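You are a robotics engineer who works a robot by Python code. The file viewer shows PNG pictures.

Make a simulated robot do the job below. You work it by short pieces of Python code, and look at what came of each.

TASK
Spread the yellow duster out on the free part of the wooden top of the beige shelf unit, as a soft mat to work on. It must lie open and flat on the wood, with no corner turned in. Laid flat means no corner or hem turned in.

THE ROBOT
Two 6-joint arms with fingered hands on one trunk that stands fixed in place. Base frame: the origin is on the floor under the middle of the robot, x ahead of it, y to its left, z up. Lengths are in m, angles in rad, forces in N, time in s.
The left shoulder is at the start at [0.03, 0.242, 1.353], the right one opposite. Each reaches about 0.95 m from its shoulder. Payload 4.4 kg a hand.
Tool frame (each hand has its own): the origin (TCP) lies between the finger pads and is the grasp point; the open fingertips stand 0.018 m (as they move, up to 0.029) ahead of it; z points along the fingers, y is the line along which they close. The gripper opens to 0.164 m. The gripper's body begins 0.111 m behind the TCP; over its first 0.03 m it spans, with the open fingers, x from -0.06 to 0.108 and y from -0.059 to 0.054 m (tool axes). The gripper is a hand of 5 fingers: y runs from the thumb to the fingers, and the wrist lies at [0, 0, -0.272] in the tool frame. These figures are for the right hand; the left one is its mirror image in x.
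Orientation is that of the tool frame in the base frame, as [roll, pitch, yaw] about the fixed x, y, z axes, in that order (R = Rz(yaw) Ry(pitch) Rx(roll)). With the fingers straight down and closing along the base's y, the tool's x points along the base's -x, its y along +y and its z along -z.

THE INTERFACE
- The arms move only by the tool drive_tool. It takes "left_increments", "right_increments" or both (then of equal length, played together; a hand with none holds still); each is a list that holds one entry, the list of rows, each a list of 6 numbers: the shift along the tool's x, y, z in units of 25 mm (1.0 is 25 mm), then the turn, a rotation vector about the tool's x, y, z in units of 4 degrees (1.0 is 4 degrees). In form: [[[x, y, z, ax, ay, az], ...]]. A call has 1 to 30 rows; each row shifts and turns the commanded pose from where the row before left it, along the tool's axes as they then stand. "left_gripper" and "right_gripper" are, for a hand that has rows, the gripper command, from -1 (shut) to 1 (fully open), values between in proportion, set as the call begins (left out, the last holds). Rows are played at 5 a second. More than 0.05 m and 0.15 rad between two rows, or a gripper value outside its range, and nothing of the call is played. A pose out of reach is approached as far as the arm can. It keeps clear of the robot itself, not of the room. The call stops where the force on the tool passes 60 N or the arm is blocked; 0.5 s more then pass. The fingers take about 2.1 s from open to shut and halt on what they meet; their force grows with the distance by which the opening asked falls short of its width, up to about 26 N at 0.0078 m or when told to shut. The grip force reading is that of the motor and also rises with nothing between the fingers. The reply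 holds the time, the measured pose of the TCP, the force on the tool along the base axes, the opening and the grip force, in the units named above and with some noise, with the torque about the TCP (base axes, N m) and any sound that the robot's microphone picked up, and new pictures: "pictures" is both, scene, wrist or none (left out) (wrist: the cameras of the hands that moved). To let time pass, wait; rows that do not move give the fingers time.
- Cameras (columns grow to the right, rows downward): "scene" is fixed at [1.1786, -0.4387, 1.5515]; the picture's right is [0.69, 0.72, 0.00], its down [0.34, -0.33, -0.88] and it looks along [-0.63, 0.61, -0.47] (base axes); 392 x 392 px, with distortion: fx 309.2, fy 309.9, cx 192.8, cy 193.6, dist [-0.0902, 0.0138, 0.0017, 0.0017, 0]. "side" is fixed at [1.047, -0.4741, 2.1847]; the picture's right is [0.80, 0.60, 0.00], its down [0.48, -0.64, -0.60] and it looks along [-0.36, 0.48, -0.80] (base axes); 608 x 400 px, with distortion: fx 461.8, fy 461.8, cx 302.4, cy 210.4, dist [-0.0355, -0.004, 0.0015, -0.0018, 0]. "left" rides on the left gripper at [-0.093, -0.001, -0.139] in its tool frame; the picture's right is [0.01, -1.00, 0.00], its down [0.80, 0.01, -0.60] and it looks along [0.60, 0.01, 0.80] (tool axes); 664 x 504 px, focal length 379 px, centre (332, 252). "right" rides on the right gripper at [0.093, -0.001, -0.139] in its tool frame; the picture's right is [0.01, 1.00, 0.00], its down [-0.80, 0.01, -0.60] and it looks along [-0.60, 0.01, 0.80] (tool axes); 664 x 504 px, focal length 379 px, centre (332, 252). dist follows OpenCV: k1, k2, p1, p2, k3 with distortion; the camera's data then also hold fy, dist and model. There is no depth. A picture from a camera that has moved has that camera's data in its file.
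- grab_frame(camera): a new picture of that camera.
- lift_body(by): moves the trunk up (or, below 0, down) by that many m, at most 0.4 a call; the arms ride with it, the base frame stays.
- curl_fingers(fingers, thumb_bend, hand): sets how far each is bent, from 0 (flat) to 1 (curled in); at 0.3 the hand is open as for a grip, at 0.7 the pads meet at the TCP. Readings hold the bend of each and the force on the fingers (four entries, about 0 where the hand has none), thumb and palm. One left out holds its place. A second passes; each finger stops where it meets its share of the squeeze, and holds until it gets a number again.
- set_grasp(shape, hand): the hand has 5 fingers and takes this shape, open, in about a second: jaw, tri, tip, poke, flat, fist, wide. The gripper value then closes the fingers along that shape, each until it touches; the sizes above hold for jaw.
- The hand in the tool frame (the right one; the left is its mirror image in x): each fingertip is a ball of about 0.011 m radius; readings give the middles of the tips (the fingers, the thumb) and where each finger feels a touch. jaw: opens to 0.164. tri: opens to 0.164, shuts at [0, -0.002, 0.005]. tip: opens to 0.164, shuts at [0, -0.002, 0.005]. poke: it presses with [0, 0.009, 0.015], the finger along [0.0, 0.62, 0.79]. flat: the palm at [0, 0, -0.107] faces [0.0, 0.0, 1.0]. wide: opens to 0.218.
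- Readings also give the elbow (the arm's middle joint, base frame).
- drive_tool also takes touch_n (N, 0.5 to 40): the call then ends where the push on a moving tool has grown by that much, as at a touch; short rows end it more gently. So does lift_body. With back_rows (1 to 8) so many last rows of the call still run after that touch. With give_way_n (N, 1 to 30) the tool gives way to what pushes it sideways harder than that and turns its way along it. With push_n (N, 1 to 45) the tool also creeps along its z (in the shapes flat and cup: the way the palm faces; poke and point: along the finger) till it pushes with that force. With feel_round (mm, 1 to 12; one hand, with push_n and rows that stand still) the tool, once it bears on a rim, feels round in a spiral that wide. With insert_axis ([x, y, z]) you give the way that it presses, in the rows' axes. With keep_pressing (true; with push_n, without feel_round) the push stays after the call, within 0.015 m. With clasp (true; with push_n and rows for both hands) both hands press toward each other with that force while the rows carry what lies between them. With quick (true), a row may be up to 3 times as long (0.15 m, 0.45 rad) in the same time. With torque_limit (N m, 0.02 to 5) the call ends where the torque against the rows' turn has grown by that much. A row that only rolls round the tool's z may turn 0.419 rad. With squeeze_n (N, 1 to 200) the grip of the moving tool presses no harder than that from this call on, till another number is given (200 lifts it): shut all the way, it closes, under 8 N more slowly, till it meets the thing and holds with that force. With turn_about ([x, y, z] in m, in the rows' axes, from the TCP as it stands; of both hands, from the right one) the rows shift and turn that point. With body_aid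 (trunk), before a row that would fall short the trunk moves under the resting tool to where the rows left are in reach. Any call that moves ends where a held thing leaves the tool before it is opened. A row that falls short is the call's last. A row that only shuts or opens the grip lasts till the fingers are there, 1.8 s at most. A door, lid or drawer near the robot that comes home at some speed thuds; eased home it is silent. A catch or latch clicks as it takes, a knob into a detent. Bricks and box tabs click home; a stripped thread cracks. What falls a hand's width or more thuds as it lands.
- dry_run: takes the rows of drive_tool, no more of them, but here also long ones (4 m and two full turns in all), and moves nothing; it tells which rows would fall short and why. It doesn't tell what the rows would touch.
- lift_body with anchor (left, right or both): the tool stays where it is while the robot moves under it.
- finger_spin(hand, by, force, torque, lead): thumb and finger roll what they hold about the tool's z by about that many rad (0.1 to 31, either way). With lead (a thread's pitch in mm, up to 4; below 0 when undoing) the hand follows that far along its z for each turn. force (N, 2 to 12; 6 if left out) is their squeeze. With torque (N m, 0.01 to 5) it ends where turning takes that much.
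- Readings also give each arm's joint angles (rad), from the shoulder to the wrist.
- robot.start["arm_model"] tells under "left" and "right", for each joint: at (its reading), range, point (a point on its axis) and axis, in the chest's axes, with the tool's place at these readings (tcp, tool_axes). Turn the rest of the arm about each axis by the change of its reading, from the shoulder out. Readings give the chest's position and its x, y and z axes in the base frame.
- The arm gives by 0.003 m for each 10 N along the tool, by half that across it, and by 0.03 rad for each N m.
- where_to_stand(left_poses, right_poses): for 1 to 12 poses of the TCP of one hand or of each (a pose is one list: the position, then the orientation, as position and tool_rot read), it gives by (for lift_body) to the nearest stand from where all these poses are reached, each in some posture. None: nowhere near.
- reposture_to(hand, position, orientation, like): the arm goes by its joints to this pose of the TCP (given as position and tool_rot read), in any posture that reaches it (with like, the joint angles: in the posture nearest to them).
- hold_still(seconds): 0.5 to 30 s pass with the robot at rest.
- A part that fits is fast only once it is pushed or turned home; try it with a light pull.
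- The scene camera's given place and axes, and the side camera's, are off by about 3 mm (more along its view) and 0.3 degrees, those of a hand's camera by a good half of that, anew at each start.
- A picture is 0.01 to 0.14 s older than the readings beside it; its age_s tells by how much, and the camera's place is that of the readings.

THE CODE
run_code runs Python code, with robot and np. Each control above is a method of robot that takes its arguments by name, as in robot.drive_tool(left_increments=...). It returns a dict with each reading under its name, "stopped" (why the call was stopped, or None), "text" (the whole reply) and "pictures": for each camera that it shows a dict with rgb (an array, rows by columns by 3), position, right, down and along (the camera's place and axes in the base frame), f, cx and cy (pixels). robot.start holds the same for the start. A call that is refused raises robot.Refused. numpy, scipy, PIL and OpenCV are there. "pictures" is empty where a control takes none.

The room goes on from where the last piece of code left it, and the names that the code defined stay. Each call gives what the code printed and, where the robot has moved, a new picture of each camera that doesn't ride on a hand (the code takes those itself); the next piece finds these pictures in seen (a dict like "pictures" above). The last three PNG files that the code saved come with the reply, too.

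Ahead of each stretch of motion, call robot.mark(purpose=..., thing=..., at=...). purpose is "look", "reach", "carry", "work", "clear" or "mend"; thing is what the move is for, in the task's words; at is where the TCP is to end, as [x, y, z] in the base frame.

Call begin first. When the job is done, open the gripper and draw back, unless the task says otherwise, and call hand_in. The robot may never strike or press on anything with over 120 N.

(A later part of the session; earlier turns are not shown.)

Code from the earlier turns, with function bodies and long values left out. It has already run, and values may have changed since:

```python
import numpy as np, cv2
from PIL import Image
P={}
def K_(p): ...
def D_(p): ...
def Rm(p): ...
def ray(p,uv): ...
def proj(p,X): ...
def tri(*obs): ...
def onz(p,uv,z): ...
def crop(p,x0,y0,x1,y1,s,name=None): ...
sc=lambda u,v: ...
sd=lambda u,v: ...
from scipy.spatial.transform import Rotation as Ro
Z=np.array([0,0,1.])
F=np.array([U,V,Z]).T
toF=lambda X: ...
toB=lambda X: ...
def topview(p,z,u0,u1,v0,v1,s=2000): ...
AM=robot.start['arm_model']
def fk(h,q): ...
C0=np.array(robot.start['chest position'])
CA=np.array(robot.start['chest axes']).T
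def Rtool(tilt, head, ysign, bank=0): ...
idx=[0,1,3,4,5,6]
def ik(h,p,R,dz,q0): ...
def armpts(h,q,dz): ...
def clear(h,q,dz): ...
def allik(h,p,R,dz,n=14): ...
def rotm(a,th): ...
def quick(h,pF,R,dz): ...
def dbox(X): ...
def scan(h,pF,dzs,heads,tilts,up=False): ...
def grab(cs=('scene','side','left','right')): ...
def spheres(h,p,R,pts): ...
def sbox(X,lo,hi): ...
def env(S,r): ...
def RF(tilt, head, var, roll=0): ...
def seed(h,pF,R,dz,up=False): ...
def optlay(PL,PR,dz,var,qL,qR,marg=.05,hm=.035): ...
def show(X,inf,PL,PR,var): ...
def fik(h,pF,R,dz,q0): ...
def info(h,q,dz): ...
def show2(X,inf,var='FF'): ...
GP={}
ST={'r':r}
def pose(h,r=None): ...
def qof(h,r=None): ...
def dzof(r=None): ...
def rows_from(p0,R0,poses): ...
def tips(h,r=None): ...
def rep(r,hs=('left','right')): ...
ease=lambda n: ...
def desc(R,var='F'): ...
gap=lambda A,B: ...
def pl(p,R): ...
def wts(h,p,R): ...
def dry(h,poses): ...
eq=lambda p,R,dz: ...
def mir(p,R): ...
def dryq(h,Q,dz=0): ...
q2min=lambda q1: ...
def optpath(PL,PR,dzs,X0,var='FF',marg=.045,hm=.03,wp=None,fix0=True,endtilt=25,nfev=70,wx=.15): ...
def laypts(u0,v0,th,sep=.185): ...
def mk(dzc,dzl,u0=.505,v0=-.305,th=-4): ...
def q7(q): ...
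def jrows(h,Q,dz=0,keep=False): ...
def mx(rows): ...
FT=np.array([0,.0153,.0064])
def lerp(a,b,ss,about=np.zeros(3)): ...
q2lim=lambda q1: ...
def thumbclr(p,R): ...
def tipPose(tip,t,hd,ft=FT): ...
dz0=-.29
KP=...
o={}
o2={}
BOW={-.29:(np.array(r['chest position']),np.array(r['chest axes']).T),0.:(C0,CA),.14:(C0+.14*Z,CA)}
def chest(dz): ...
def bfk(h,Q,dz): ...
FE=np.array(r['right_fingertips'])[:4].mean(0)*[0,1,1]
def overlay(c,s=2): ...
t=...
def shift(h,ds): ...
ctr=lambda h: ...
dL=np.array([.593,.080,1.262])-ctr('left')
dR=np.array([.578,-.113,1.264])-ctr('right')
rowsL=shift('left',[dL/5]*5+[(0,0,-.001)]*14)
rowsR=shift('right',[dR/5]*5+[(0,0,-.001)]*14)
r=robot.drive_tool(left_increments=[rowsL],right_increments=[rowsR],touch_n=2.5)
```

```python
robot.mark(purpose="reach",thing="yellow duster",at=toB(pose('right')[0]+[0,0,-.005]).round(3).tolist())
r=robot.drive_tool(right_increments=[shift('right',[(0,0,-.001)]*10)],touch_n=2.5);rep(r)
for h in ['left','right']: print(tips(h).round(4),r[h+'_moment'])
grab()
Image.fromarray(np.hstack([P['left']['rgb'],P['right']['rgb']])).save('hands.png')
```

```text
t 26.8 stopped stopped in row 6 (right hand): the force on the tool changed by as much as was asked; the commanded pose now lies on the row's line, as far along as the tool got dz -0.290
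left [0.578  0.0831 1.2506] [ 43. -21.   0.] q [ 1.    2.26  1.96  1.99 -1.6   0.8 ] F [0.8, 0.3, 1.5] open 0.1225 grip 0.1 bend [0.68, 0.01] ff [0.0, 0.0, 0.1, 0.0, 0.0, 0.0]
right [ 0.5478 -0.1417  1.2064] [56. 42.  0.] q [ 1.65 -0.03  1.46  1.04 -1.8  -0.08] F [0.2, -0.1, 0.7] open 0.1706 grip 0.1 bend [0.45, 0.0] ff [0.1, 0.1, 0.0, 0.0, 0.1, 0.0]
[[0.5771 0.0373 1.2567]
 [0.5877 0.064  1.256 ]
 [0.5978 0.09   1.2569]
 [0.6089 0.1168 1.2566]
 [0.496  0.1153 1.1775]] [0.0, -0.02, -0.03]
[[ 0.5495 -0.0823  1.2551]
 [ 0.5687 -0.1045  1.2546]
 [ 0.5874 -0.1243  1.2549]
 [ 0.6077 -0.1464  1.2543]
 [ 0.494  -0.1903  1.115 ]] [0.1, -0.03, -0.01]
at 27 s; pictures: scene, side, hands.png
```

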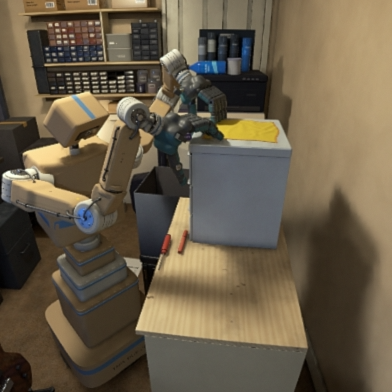

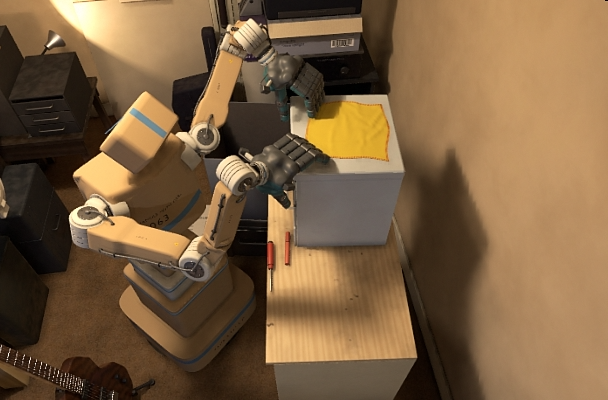

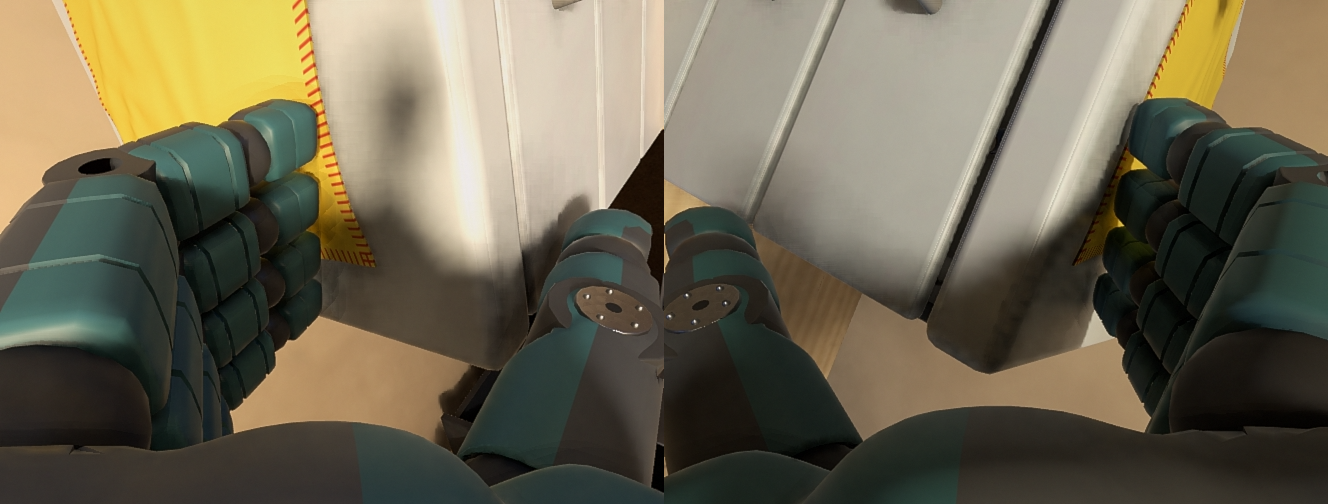

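```python
CMD={h:pose(h) for h in ['left','right']}
zc={h:(CMD[h][0]+CMD[h][1]@ft)[2]-.001 for h,ft in [('left',FT),('right',FE)]};print(zc)
END={'left':tipPose((.516,.080,zc['left']),58,-13.5,FT),'right':tipPose((.513,-.114,zc['right']),60,41,FE)}
SLD={};o={}
for h,ft in [('left',FT),('right',FE)]:
    a=(CMD[h][0]-.001*Z,CMD[h][1]);SLD[h]=(a,END[h],ft)
    ps=[a]+lerp(a,END[h],ease(10),ft);q=qof(h)
    for p,R in ps[::2]:
        q,e=fik(h,p,R,dz0,q);print(h,q.round(2),'%.4f'%e,round(q[1]-q2lim(q[0]),2))
    o[h+'_increments']=[rows_from(*CMD[h],ps)]
print(robot.dry_run(**o)['text'].split('\n')[0])
def go(paths,**kw):
    o={h+'_increments':[rows_from(*CMD[h],ps)] for h,ps in paths.items()}
    r=robot.drive_tool(**o,**kw)
    for h,ps in paths.items(): CMD[h]=ps[-1] if not r['stopped'] else pose(h,r)
    rep(r);return r
robot.mark(purpose="work",thing="yellow duster",at=toB(END['left'][0]).round(3).tolist())
r=go({h:[SLD[h][0]]+lerp(SLD[h][0],SLD[h][1],.48*ease(7),SLD[h][2]) for h in SLD})
for h in ['left','right']: print(tips(h).round(4),r[h+'_moment'])
grab()
Image.fromarray(np.hstack([P['left']['rgb'],P['right']['rgb']])).save('hands.png')
Image.fromarray(topview(P['side'],1.243,.45,.87,-.22,.18)).save('a.png')
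```

```text
{'left': np.float64(1.2553554718530513), 'right': np.float64(1.2537524720754218)}
left [ 0.99  2.26  1.95  1.99 -1.6   0.8 ] 0.0000 2.47
left [ 1.04  2.24  2.    1.97 -1.62  0.85] 0.0000 2.45
left [ 1.14  2.21  2.1   1.92 -1.67  0.97] 0.0000 2.41
left [ 1.21  2.24  2.21  1.91 -1.67  1.08] 0.0000 2.44
left [ 1.24  2.33  2.29  1.93 -1.61  1.15] 0.0000 2.52
left [ 1.25  2.38  2.32  1.94 -1.57  1.17] 0.0000 2.57
right [ 1.65 -0.03  1.45  1.04 -1.81 -0.08] 0.0000 0.08
right [ 1.63 -0.03  1.49  1.04 -1.81 -0.06] 0.0000 0.08
right [ 1.6  -0.03  1.57  1.05 -1.83 -0.02] 0.0000 0.09
right [ 1.57 -0.03  1.66  1.06 -1.85  0.03] 0.0000 0.11
right [ 1.55 -0.02  1.74  1.07 -1.86  0.07] 0.0000 0.12
right [ 1.54 -0.02  1.77  1.08 -1.87  0.09] 0.0000 0.12
every row is in reach
t 28.9 stopped None dz -0.291
left [0.5423 0.0838 1.2476] [ 50. -17.   0.] q [ 1.2   2.19  2.15  1.9  -1.7   1.03] F [-0.4, -0.3, 3.6] open 0.1226 grip 0.2 bend [0.68, 0.01] ff [0.0, 0.0, 0.0, 0.0, 0.0, 0.0]
right [ 0.5167 -0.1396  1.2061] [58. 41. -0.] q [ 1.59 -0.03  1.62  1.05 -1.84  0.  ] F [0.4, -0.6, 2.0] open 0.1709 grip 0.0 bend [0.44, 0.0] ff [0.0, 0.0, 0.1, 0.0, 0.0, 0.0]
[[0.5438 0.0384 1.2556]
 [0.5526 0.0657 1.2549]
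 [0.5607 0.0924 1.2559]
 [0.5699 0.1199 1.2557]
 [0.4678 0.1072 1.1638]] [-0.03, -0.06, -0.01]
[[ 0.5181 -0.0815  1.2565]
 [ 0.5369 -0.1025  1.2562]
 [ 0.5566 -0.1242  1.2566]
 [ 0.5744 -0.1448  1.2572]
 [ 0.4653 -0.186   1.1122]] [0.1, -0.04, -0.02]
at 29 s; pictures: scene, side, hands.png, a.png
```

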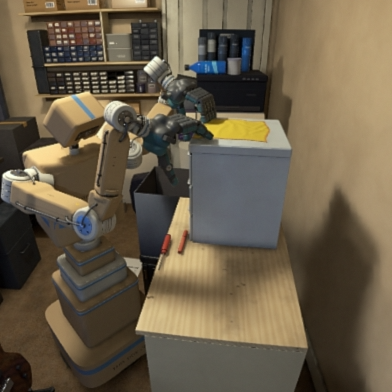

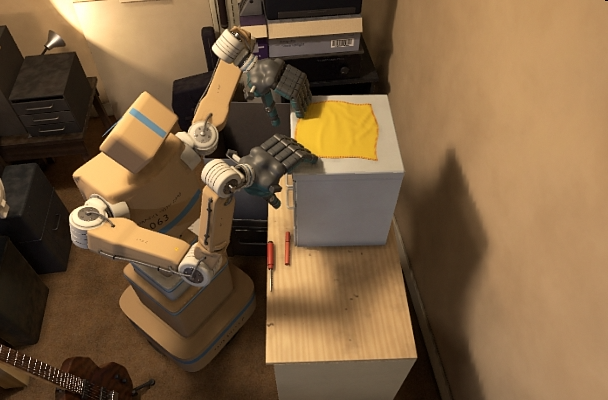

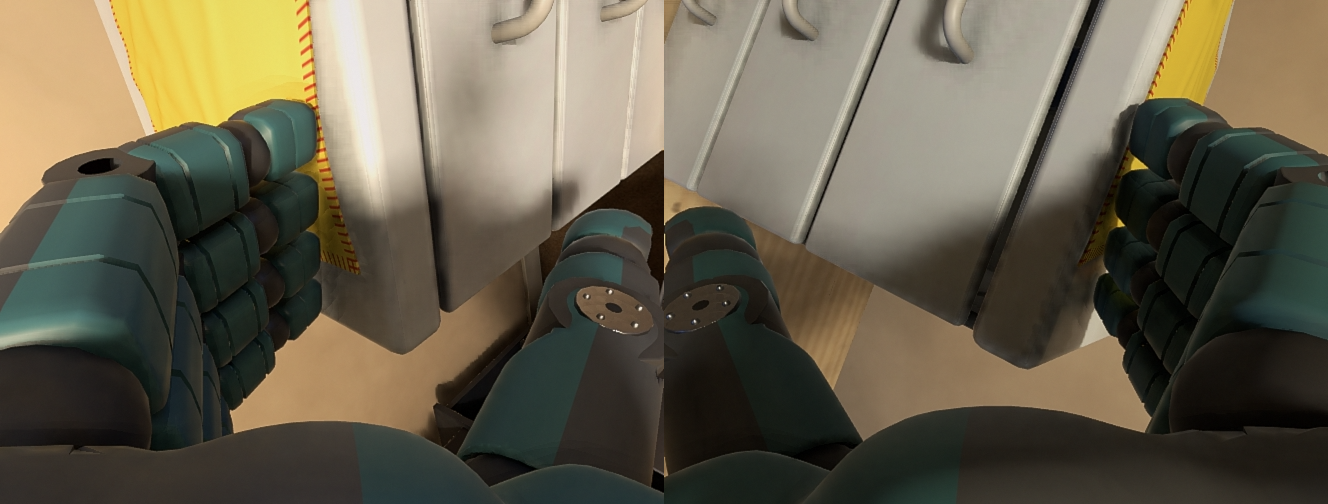

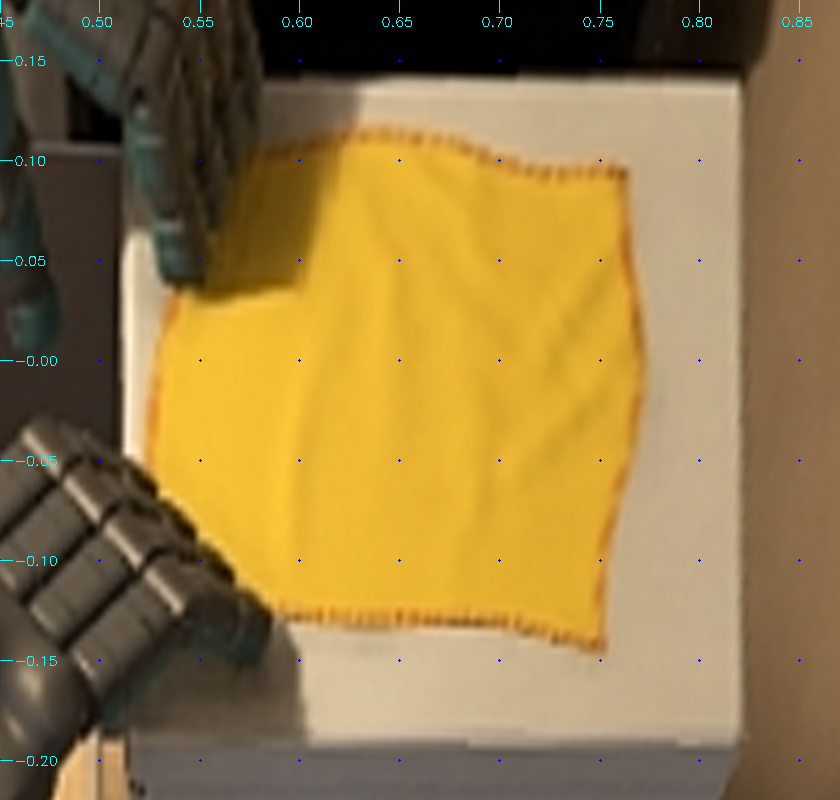

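```python
robot.mark(purpose="work",thing="yellow duster",at=toB(END['left'][0]).round(3).tolist())
r=go({h:lerp(SLD[h][0],SLD[h][1],.48+.52*ease(8),SLD[h][2]) for h in SLD})
for h in ['left','right']: print(tips(h).round(4),r[h+'_moment'])
grab()
def hz(name='hands.png',box=(160,60,560,380),s=2):
    x0,y0,x1,y1=box
    Image.fromarray(np.hstack([np.array(crop(P['left'],x0,y0,x1,y1,s)),np.array(crop(P['right'],664-x1,y0,664-x0,y1,s))])).save(name)
hz(box=(160,0,560,380))
crop(P['scene'],150,90,260,180,10,'a.png');crop(P['side'],250,80,400,190,8,'b.png')
```

```text
t 31.0 stopped None dz -0.291
left [0.5026 0.0845 1.2461] [ 58. -13.   0.] q [ 1.26  2.35  2.33  1.93 -1.59  1.18] F [-0.5, -0.9, 3.5] open 0.123 grip 0.1 bend [0.67, 0.01] ff [0.0, 0.0, 0.0, 0.0, 0.1, 0.0]
right [ 0.4857 -0.1386  1.2046] [60. 41. -0.] q [ 1.54 -0.02  1.77  1.08 -1.86  0.08] F [0.3, 0.9, 1.7] open 0.1708 grip 0.0 bend [0.44, 0.0] ff [0.0, 0.0, 0.0, 0.0, 0.1, 0.0]
[[0.5059 0.0396 1.2562]
 [0.513  0.0674 1.2555]
 [0.5192 0.0947 1.2563]
 [0.5265 0.1227 1.2561]
 [0.4385 0.0998 1.1525]] [0.06, -0.07, -0.02]
[[ 0.4862 -0.0818  1.2565]
 [ 0.5048 -0.103   1.2562]
 [ 0.5244 -0.1248  1.2565]
 [ 0.542  -0.1456  1.2571]
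 [ 0.4366 -0.1821  1.1082]] [0.08, -0.07, -0.02]
at 31 s; pictures: scene, side, hands.png, a.png, b.png
```

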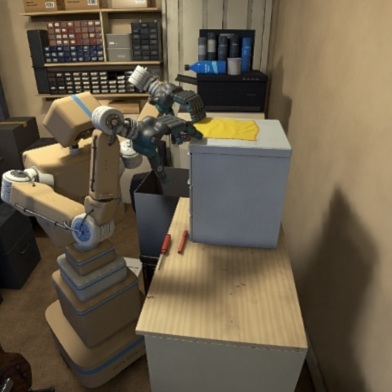

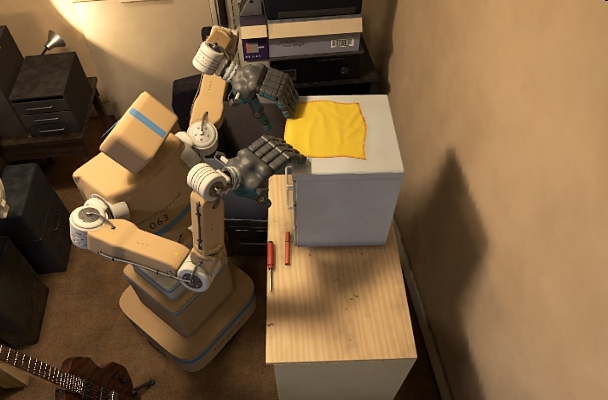

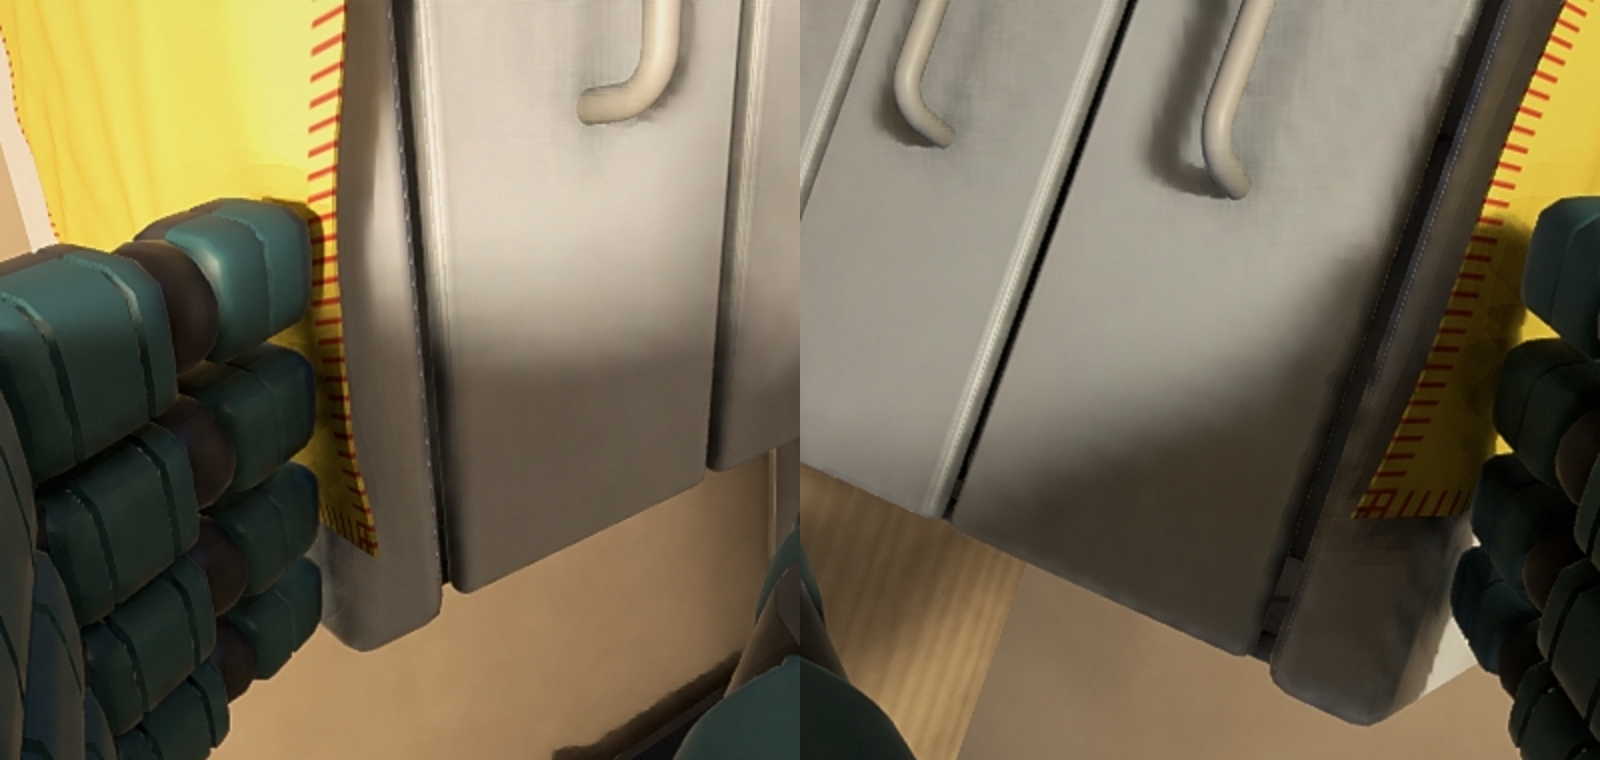

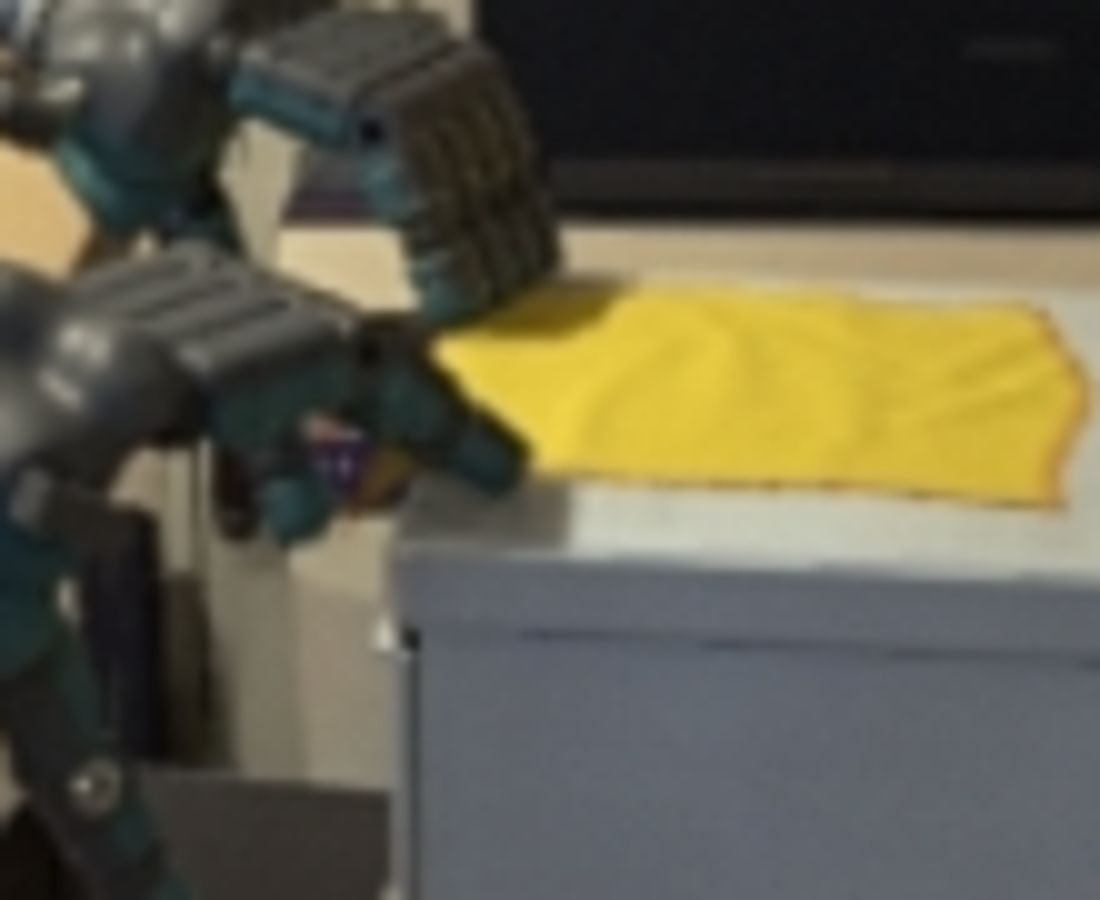

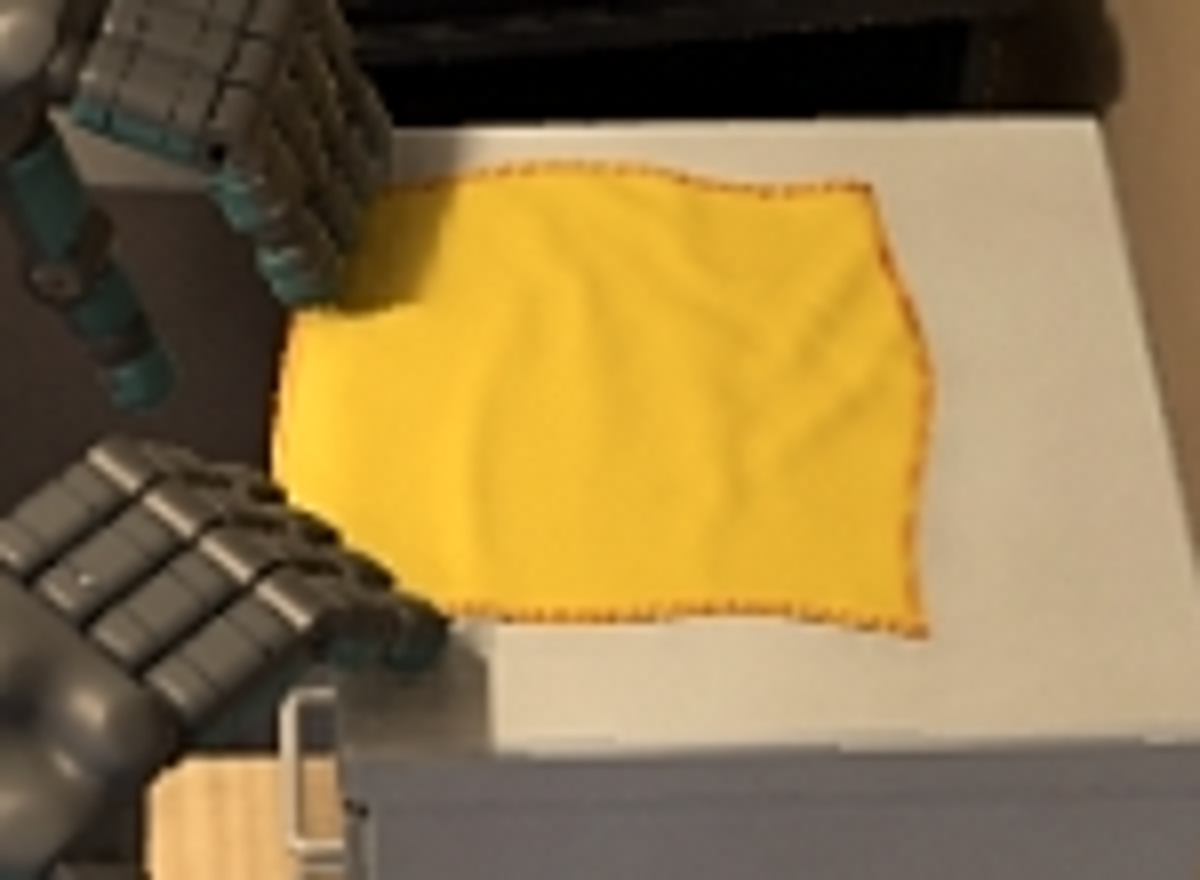

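```python
X,e=tri((P['right'],(380.3,258.3)),(P['scene'],(184,141)));print('right corner',toF(X).round(4),e)
def onv(p,uv,v):
    o,d=ray(p,uv);o=toF(o);d=toF(d);return o+d*(v-o[1])/d[1]
for v in [.101,.104,.107]: print('left corner',onv(P['left'],(348.8,277.8),v).round(4))
for v in [-.139,-.142]: print('right corner',onv(P['right'],(380.3,258.3),v).round(4))
for h,hem in [('left',[(335,220),(332,200),(330,170)]),('right',[(392,230),(406,200),(418,170)])]:
    for uv in hem:
        o,d=ray(P[h],uv);o=toF(o);d=toF(d);print(h,uv,[(o+d*(z-o[2])/d[2]).round(3) for z in (1.243,1.237,1.231)])
for h in ['left','right']:
    p,R=pose(h);c=ctr(h);print(h,'thumb path',[(c+R@np.array([0,dy,-.003])).round(4) for dy in(-.025,-.035,-.045,-.06)])
```

```text
right corner [ 0.4936 -0.14    1.2288] [array([ 3.7, -0. ]), array([-0.1,  0.5])]
left corner [0.4897 0.101  1.2487]
left corner [0.4944 0.104  1.246 ]
left corner [0.499  0.107  1.2434]
right corner [ 0.5386 -0.139   1.2146]
right corner [ 0.4531 -0.142   1.2387]
left (335, 220) [array([0.505, 0.08 , 1.243]), array([0.516, 0.085, 1.237]), array([0.527, 0.089, 1.231])]
left (332, 200) [array([0.505, 0.071, 1.243]), array([0.516, 0.075, 1.237]), array([0.527, 0.079, 1.231])]
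left (330, 170) [array([0.504, 0.057, 1.243]), array([0.514, 0.06 , 1.237]), array([0.525, 0.063, 1.231])]
right (392, 230) [array([ 0.44 , -0.134,  1.243]), array([ 0.461, -0.131,  1.237]), array([ 0.483, -0.129,  1.231])]
right (406, 200) [array([ 0.443, -0.124,  1.243]), array([ 0.465, -0.119,  1.237]), array([ 0.488, -0.114,  1.231])]
right (418, 170) [array([ 0.444, -0.114,  1.243]), array([ 0.467, -0.107,  1.237]), array([ 0.49 , -0.1  ,  1.231])]
left thumb path [array([0.5008, 0.0848, 1.2364]), array([0.4957, 0.086 , 1.2279]), array([0.4906, 0.0872, 1.2194]), array([0.4829, 0.0891, 1.2066])]
right thumb path [array([ 0.503 , -0.1238,  1.2364]), array([ 0.4993, -0.1271,  1.2277]), array([ 0.4956, -0.1303,  1.2191]), array([ 0.49  , -0.1353,  1.2061])]
at 31 s; pictures: none, as the robot has not moved
```

```python
p0,R0=CMD['left']
off=[(0,0,.003),(.002,0,.005),(.007,0,.005),(.008,0,.003),(.008,0,0),(.008,0,0),(.006,0,0),(.002,0,0),(-.0005,0,0),(-.001,0,0)]
robot.mark(purpose="work",thing="yellow duster",at=toB(p0).round(3).tolist())
r=go({'left':[(p0+np.array(d),R0) for d in off]})
print(tips('left').round(4))
grab();hz(box=(160,0,560,380))
```

```text
t 33.3 stopped None dz -0.291
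left [0.5027 0.0839 1.2449] [ 58. -13.  -0.] q [ 1.27  2.36  2.33  1.94 -1.59  1.18] F [0.6, 0.8, 2.4] open 0.1232 grip 0.1 bend [0.68, 0.01] ff [0.1, 0.0, 0.0, 0.1, 0.0, 0.0]
right [ 0.4858 -0.1387  1.2047] [60. 41. -0.] q [ 1.54 -0.02  1.77  1.08 -1.86  0.08] F [-1.3, 0.4, 2.0] open 0.1708 grip 0.0 bend [0.44, 0.0] ff [0.1, 0.0, 0.1, 0.0, 0.1, 0.0]
[[0.5062 0.039  1.2551]
 [0.5132 0.0669 1.2543]
 [0.5193 0.0941 1.2551]
 [0.5265 0.1222 1.2549]
 [0.4387 0.0988 1.1512]]
at 33 s; pictures: scene, side, hands.png
```

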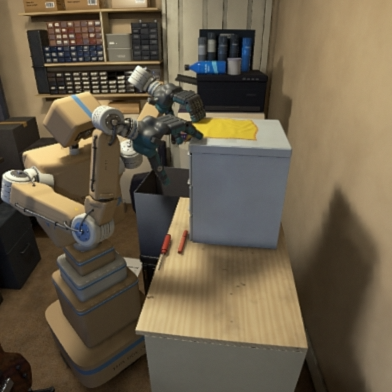

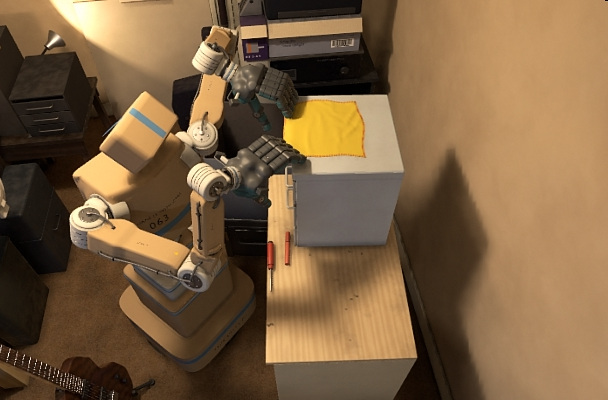

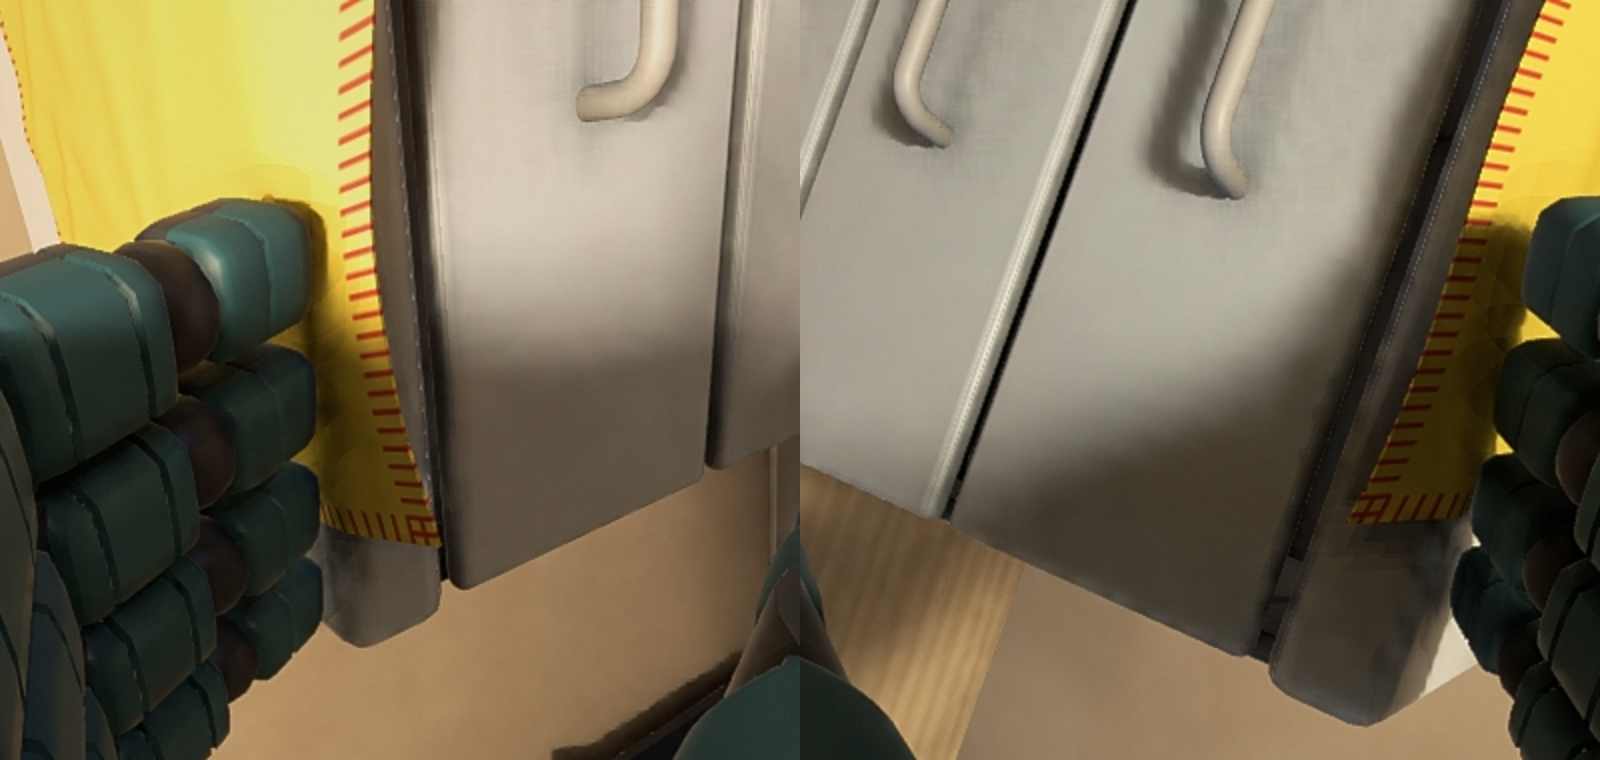

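```python
print('left corner',onv(P['left'],(380,272),.104).round(4))
pR=tipPose((.511,-.113,1.2555),60,41,FT)
robot.mark(purpose="reach",thing="yellow duster",at=toB(CMD['left'][0]).round(3).tolist())
r=robot.curl_fingers(hand='left',thumb_bend=.55)
robot.mark(purpose="reach",thing="yellow duster",at=toB(pR[0]).round(3).tolist())
a=(CMD['right'][0]+.005*Z,CMD['right'][1])
r=go({'right':[a]+lerp(a,pR,ease(5))})
r=robot.curl_fingers(hand='right',fingers=.68,thumb_bend=.55);rep(r)
for h in ['left','right']: print(r[h+'_fingertips']);print(tips(h).round(4))
grab();hz(box=(160,0,560,380))
crop(P['scene'],150,90,260,180,10,'a.png')
```

```text
left corner [0.4866 0.104  1.2335]
t 36.4 stopped None dz -0.291
left [0.5029 0.0839 1.2449] [ 58. -14.  -0.] q [ 1.27  2.36  2.33  1.94 -1.59  1.18] F [0.2, 0.4, 3.7] open 0.0598 grip 0.0 bend [0.68, 0.55] ff [0.1, 0.0, 0.0, 0.0, 0.0, 0.0]
right [ 0.5025 -0.1218  1.2448] [60. 41.  0.] q [ 1.67 -0.    1.63  1.09 -1.82  0.09] F [-0.3, -0.5, -0.2] open 0.1703 grip 0.0 bend [0.45, 0.0] ff [0.0, 0.0, 0.0, 0.1, 0.1, 0.0]
t 38.4 stopped None dz -0.291
left [0.5028 0.084  1.2449] [ 58. -14.  -0.] q [ 1.27  2.36  2.33  1.94 -1.59  1.18] F [0.0, 1.0, 2.7] open 0.0596 grip 0.0 bend [0.68, 0.55] ff [0.0, 0.1, 0.1, 0.0, 0.1, 0.0]
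right [ 0.503  -0.1219  1.2446] [60. 41.  0.] q [ 1.67 -0.01  1.62  1.09 -1.82  0.09] F [0.3, 0.0, 1.1] open 0.0753 grip 0.1 bend [0.68, 0.38] ff [0.0, 0.0, 0.1, 0.0, 0.0, 0.1]
[[-0.0429, 0.0158, 0.0063], [-0.0142, 0.0154, 0.007], [0.0137, 0.0159, 0.0063], [0.0427, 0.0161, 0.0069], [-0.0003, -0.0448, 0.003]]
[[0.5061 0.0391 1.2552]
 [0.5132 0.0669 1.2543]
 [0.5194 0.0941 1.255 ]
 [0.5267 0.1222 1.2548]
 [0.4822 0.0885 1.2053]]
[[0.0433, 0.0161, 0.0063], [0.0147, 0.0155, 0.0074], [-0.0143, 0.0163, 0.0065], [-0.0423, 0.0163, 0.0067], [0.0001, -0.063, 0.008]]
[[ 0.4847 -0.0804  1.2554]
 [ 0.504  -0.1015  1.2544]
 [ 0.5227 -0.1237  1.2555]
 [ 0.5413 -0.1447  1.2554]
 [ 0.4845 -0.1379  1.186 ]]
at 38 s; pictures: scene, side, hands.png, a.png
```

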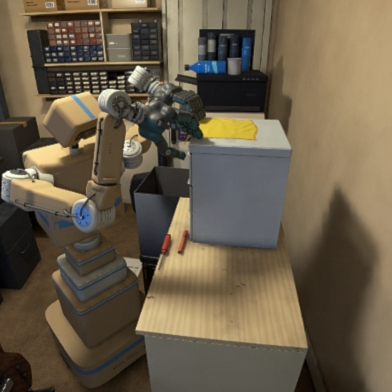

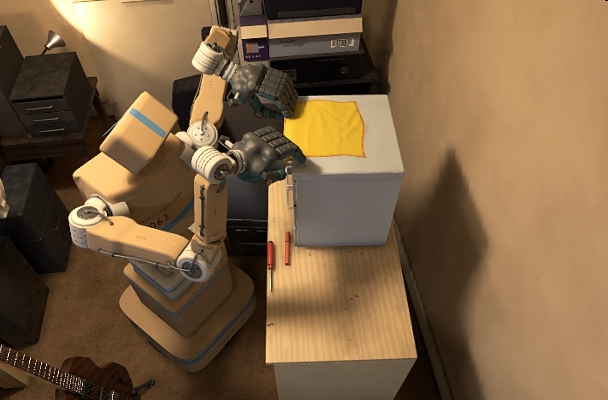

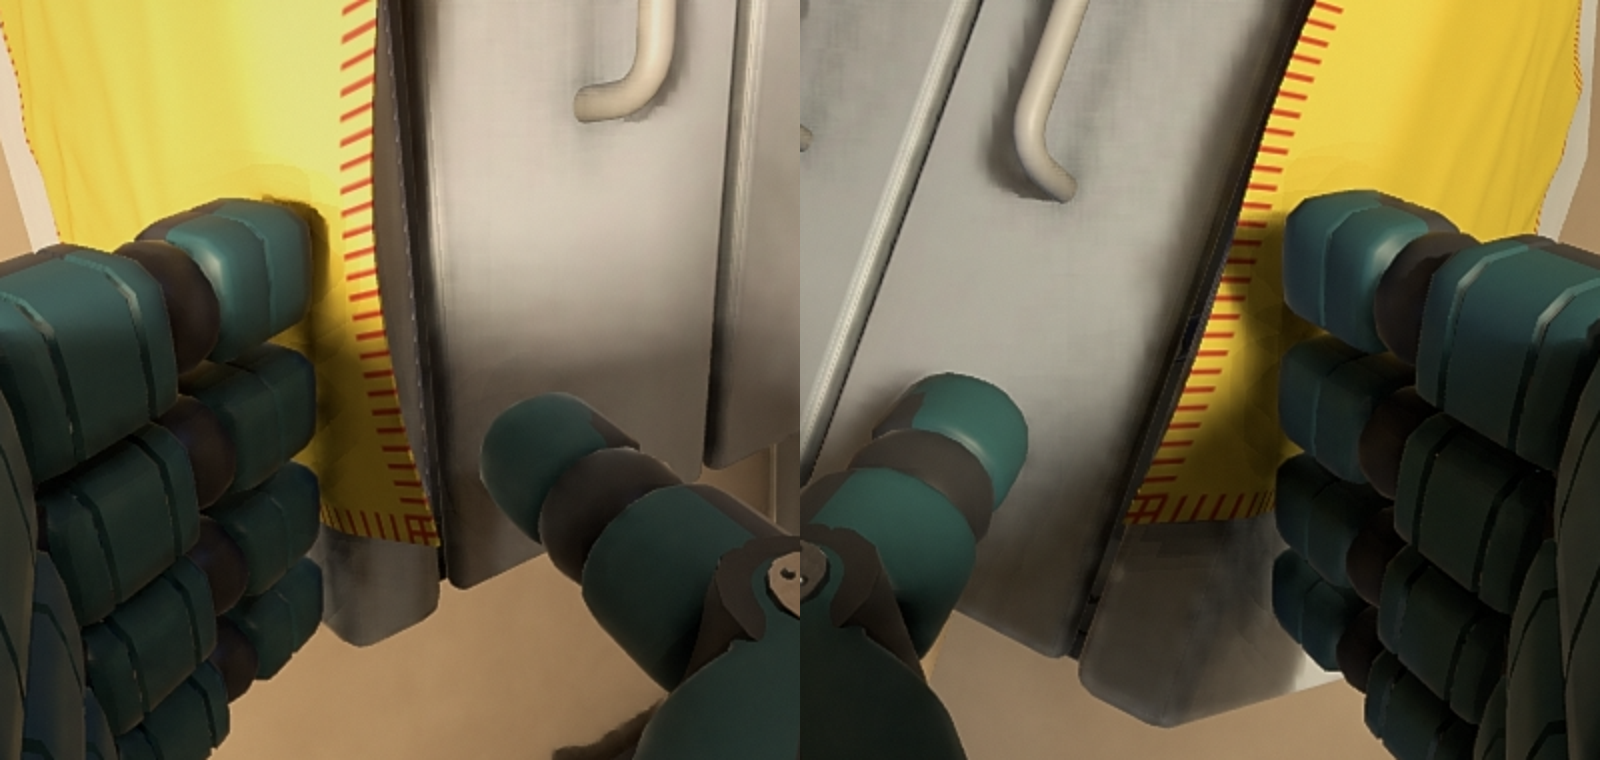

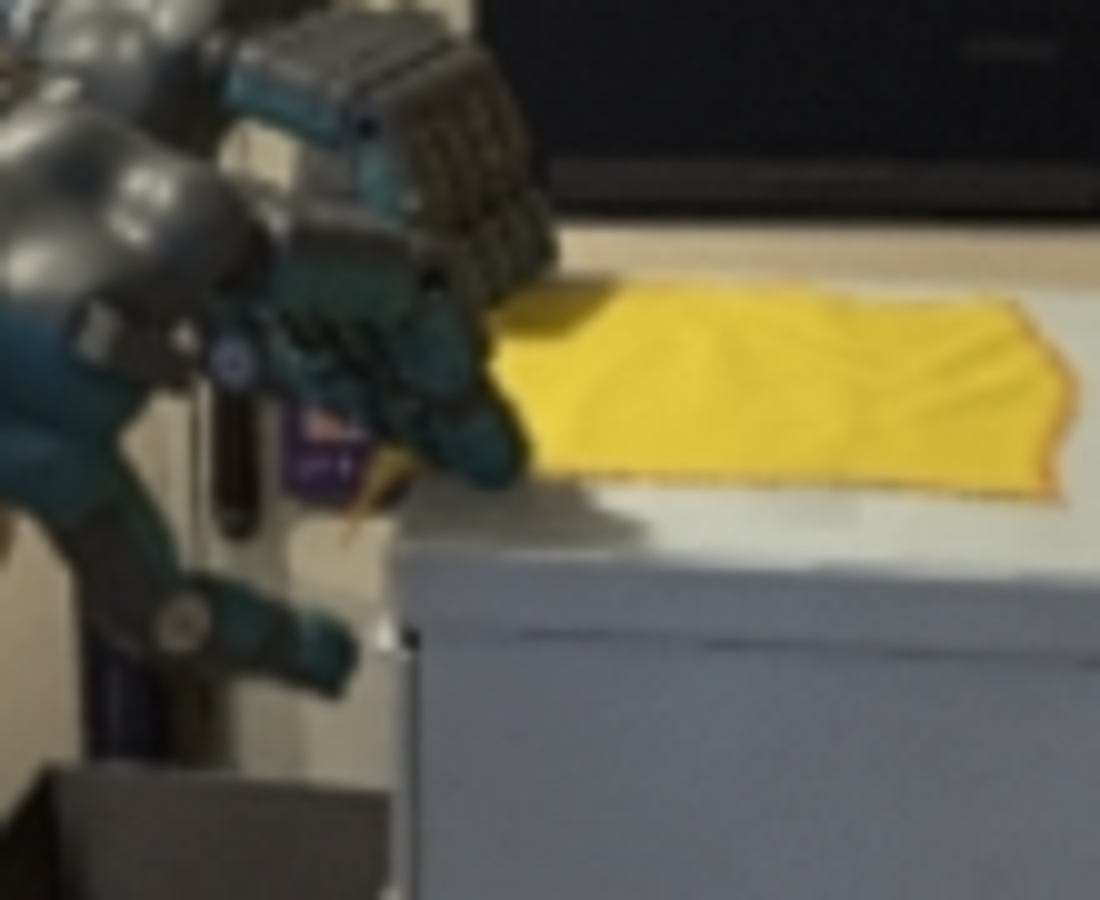

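```python
grab()
crop(P['scene'],165,120,215,165,22,'a.png');crop(P['right'],200,130,400,300,6,'b.png');crop(P['left'],280,130,480,300,6,'c.png')
r=robot.hold_still(seconds=.5);rep(r);print(r['right_fingertips'][4],tips('right')[4])
X,e=tri((P['right'],(264,263.5)),(P['scene'],(184,144)));print('right corner',toF(X).round(4),e)
for c in ['left','right']: print(c,toF(P[c]['position']).round(4))
```

```text
t 38.9 stopped None dz -0.291
left [0.5029 0.0839 1.2449] [ 58. -14.  -0.] q [ 1.27  2.36  2.33  1.94 -1.59  1.18] F [0.1, 0.4, 2.4] open 0.0596 grip 0.1 bend [0.68, 0.55] ff [0.0, 0.0, 0.1, 0.0, 0.0, 0.0]
right [ 0.503  -0.1219  1.2446] [60. 41. -0.] q [ 1.67 -0.01  1.62  1.09 -1.82  0.09] F [0.4, 0.1, 0.5] open 0.065 grip 0.1 bend [0.68, 0.55] ff [0.0, 0.0, 0.1, 0.0, 0.0, 0.0]
[-0.0003, -0.0511, 0.0064] [ 0.48823443 -0.13526268  1.19709901]
right corner [ 0.4954 -0.1456  1.2231] [array([-2.2,  0. ]), array([ 0.2, -0.2])]
left [0.3661 0.0229 1.3183]
right [ 0.3515 -0.1313  1.3143]
at 39 s; pictures: scene, side, a.png, b.png, c.png
```

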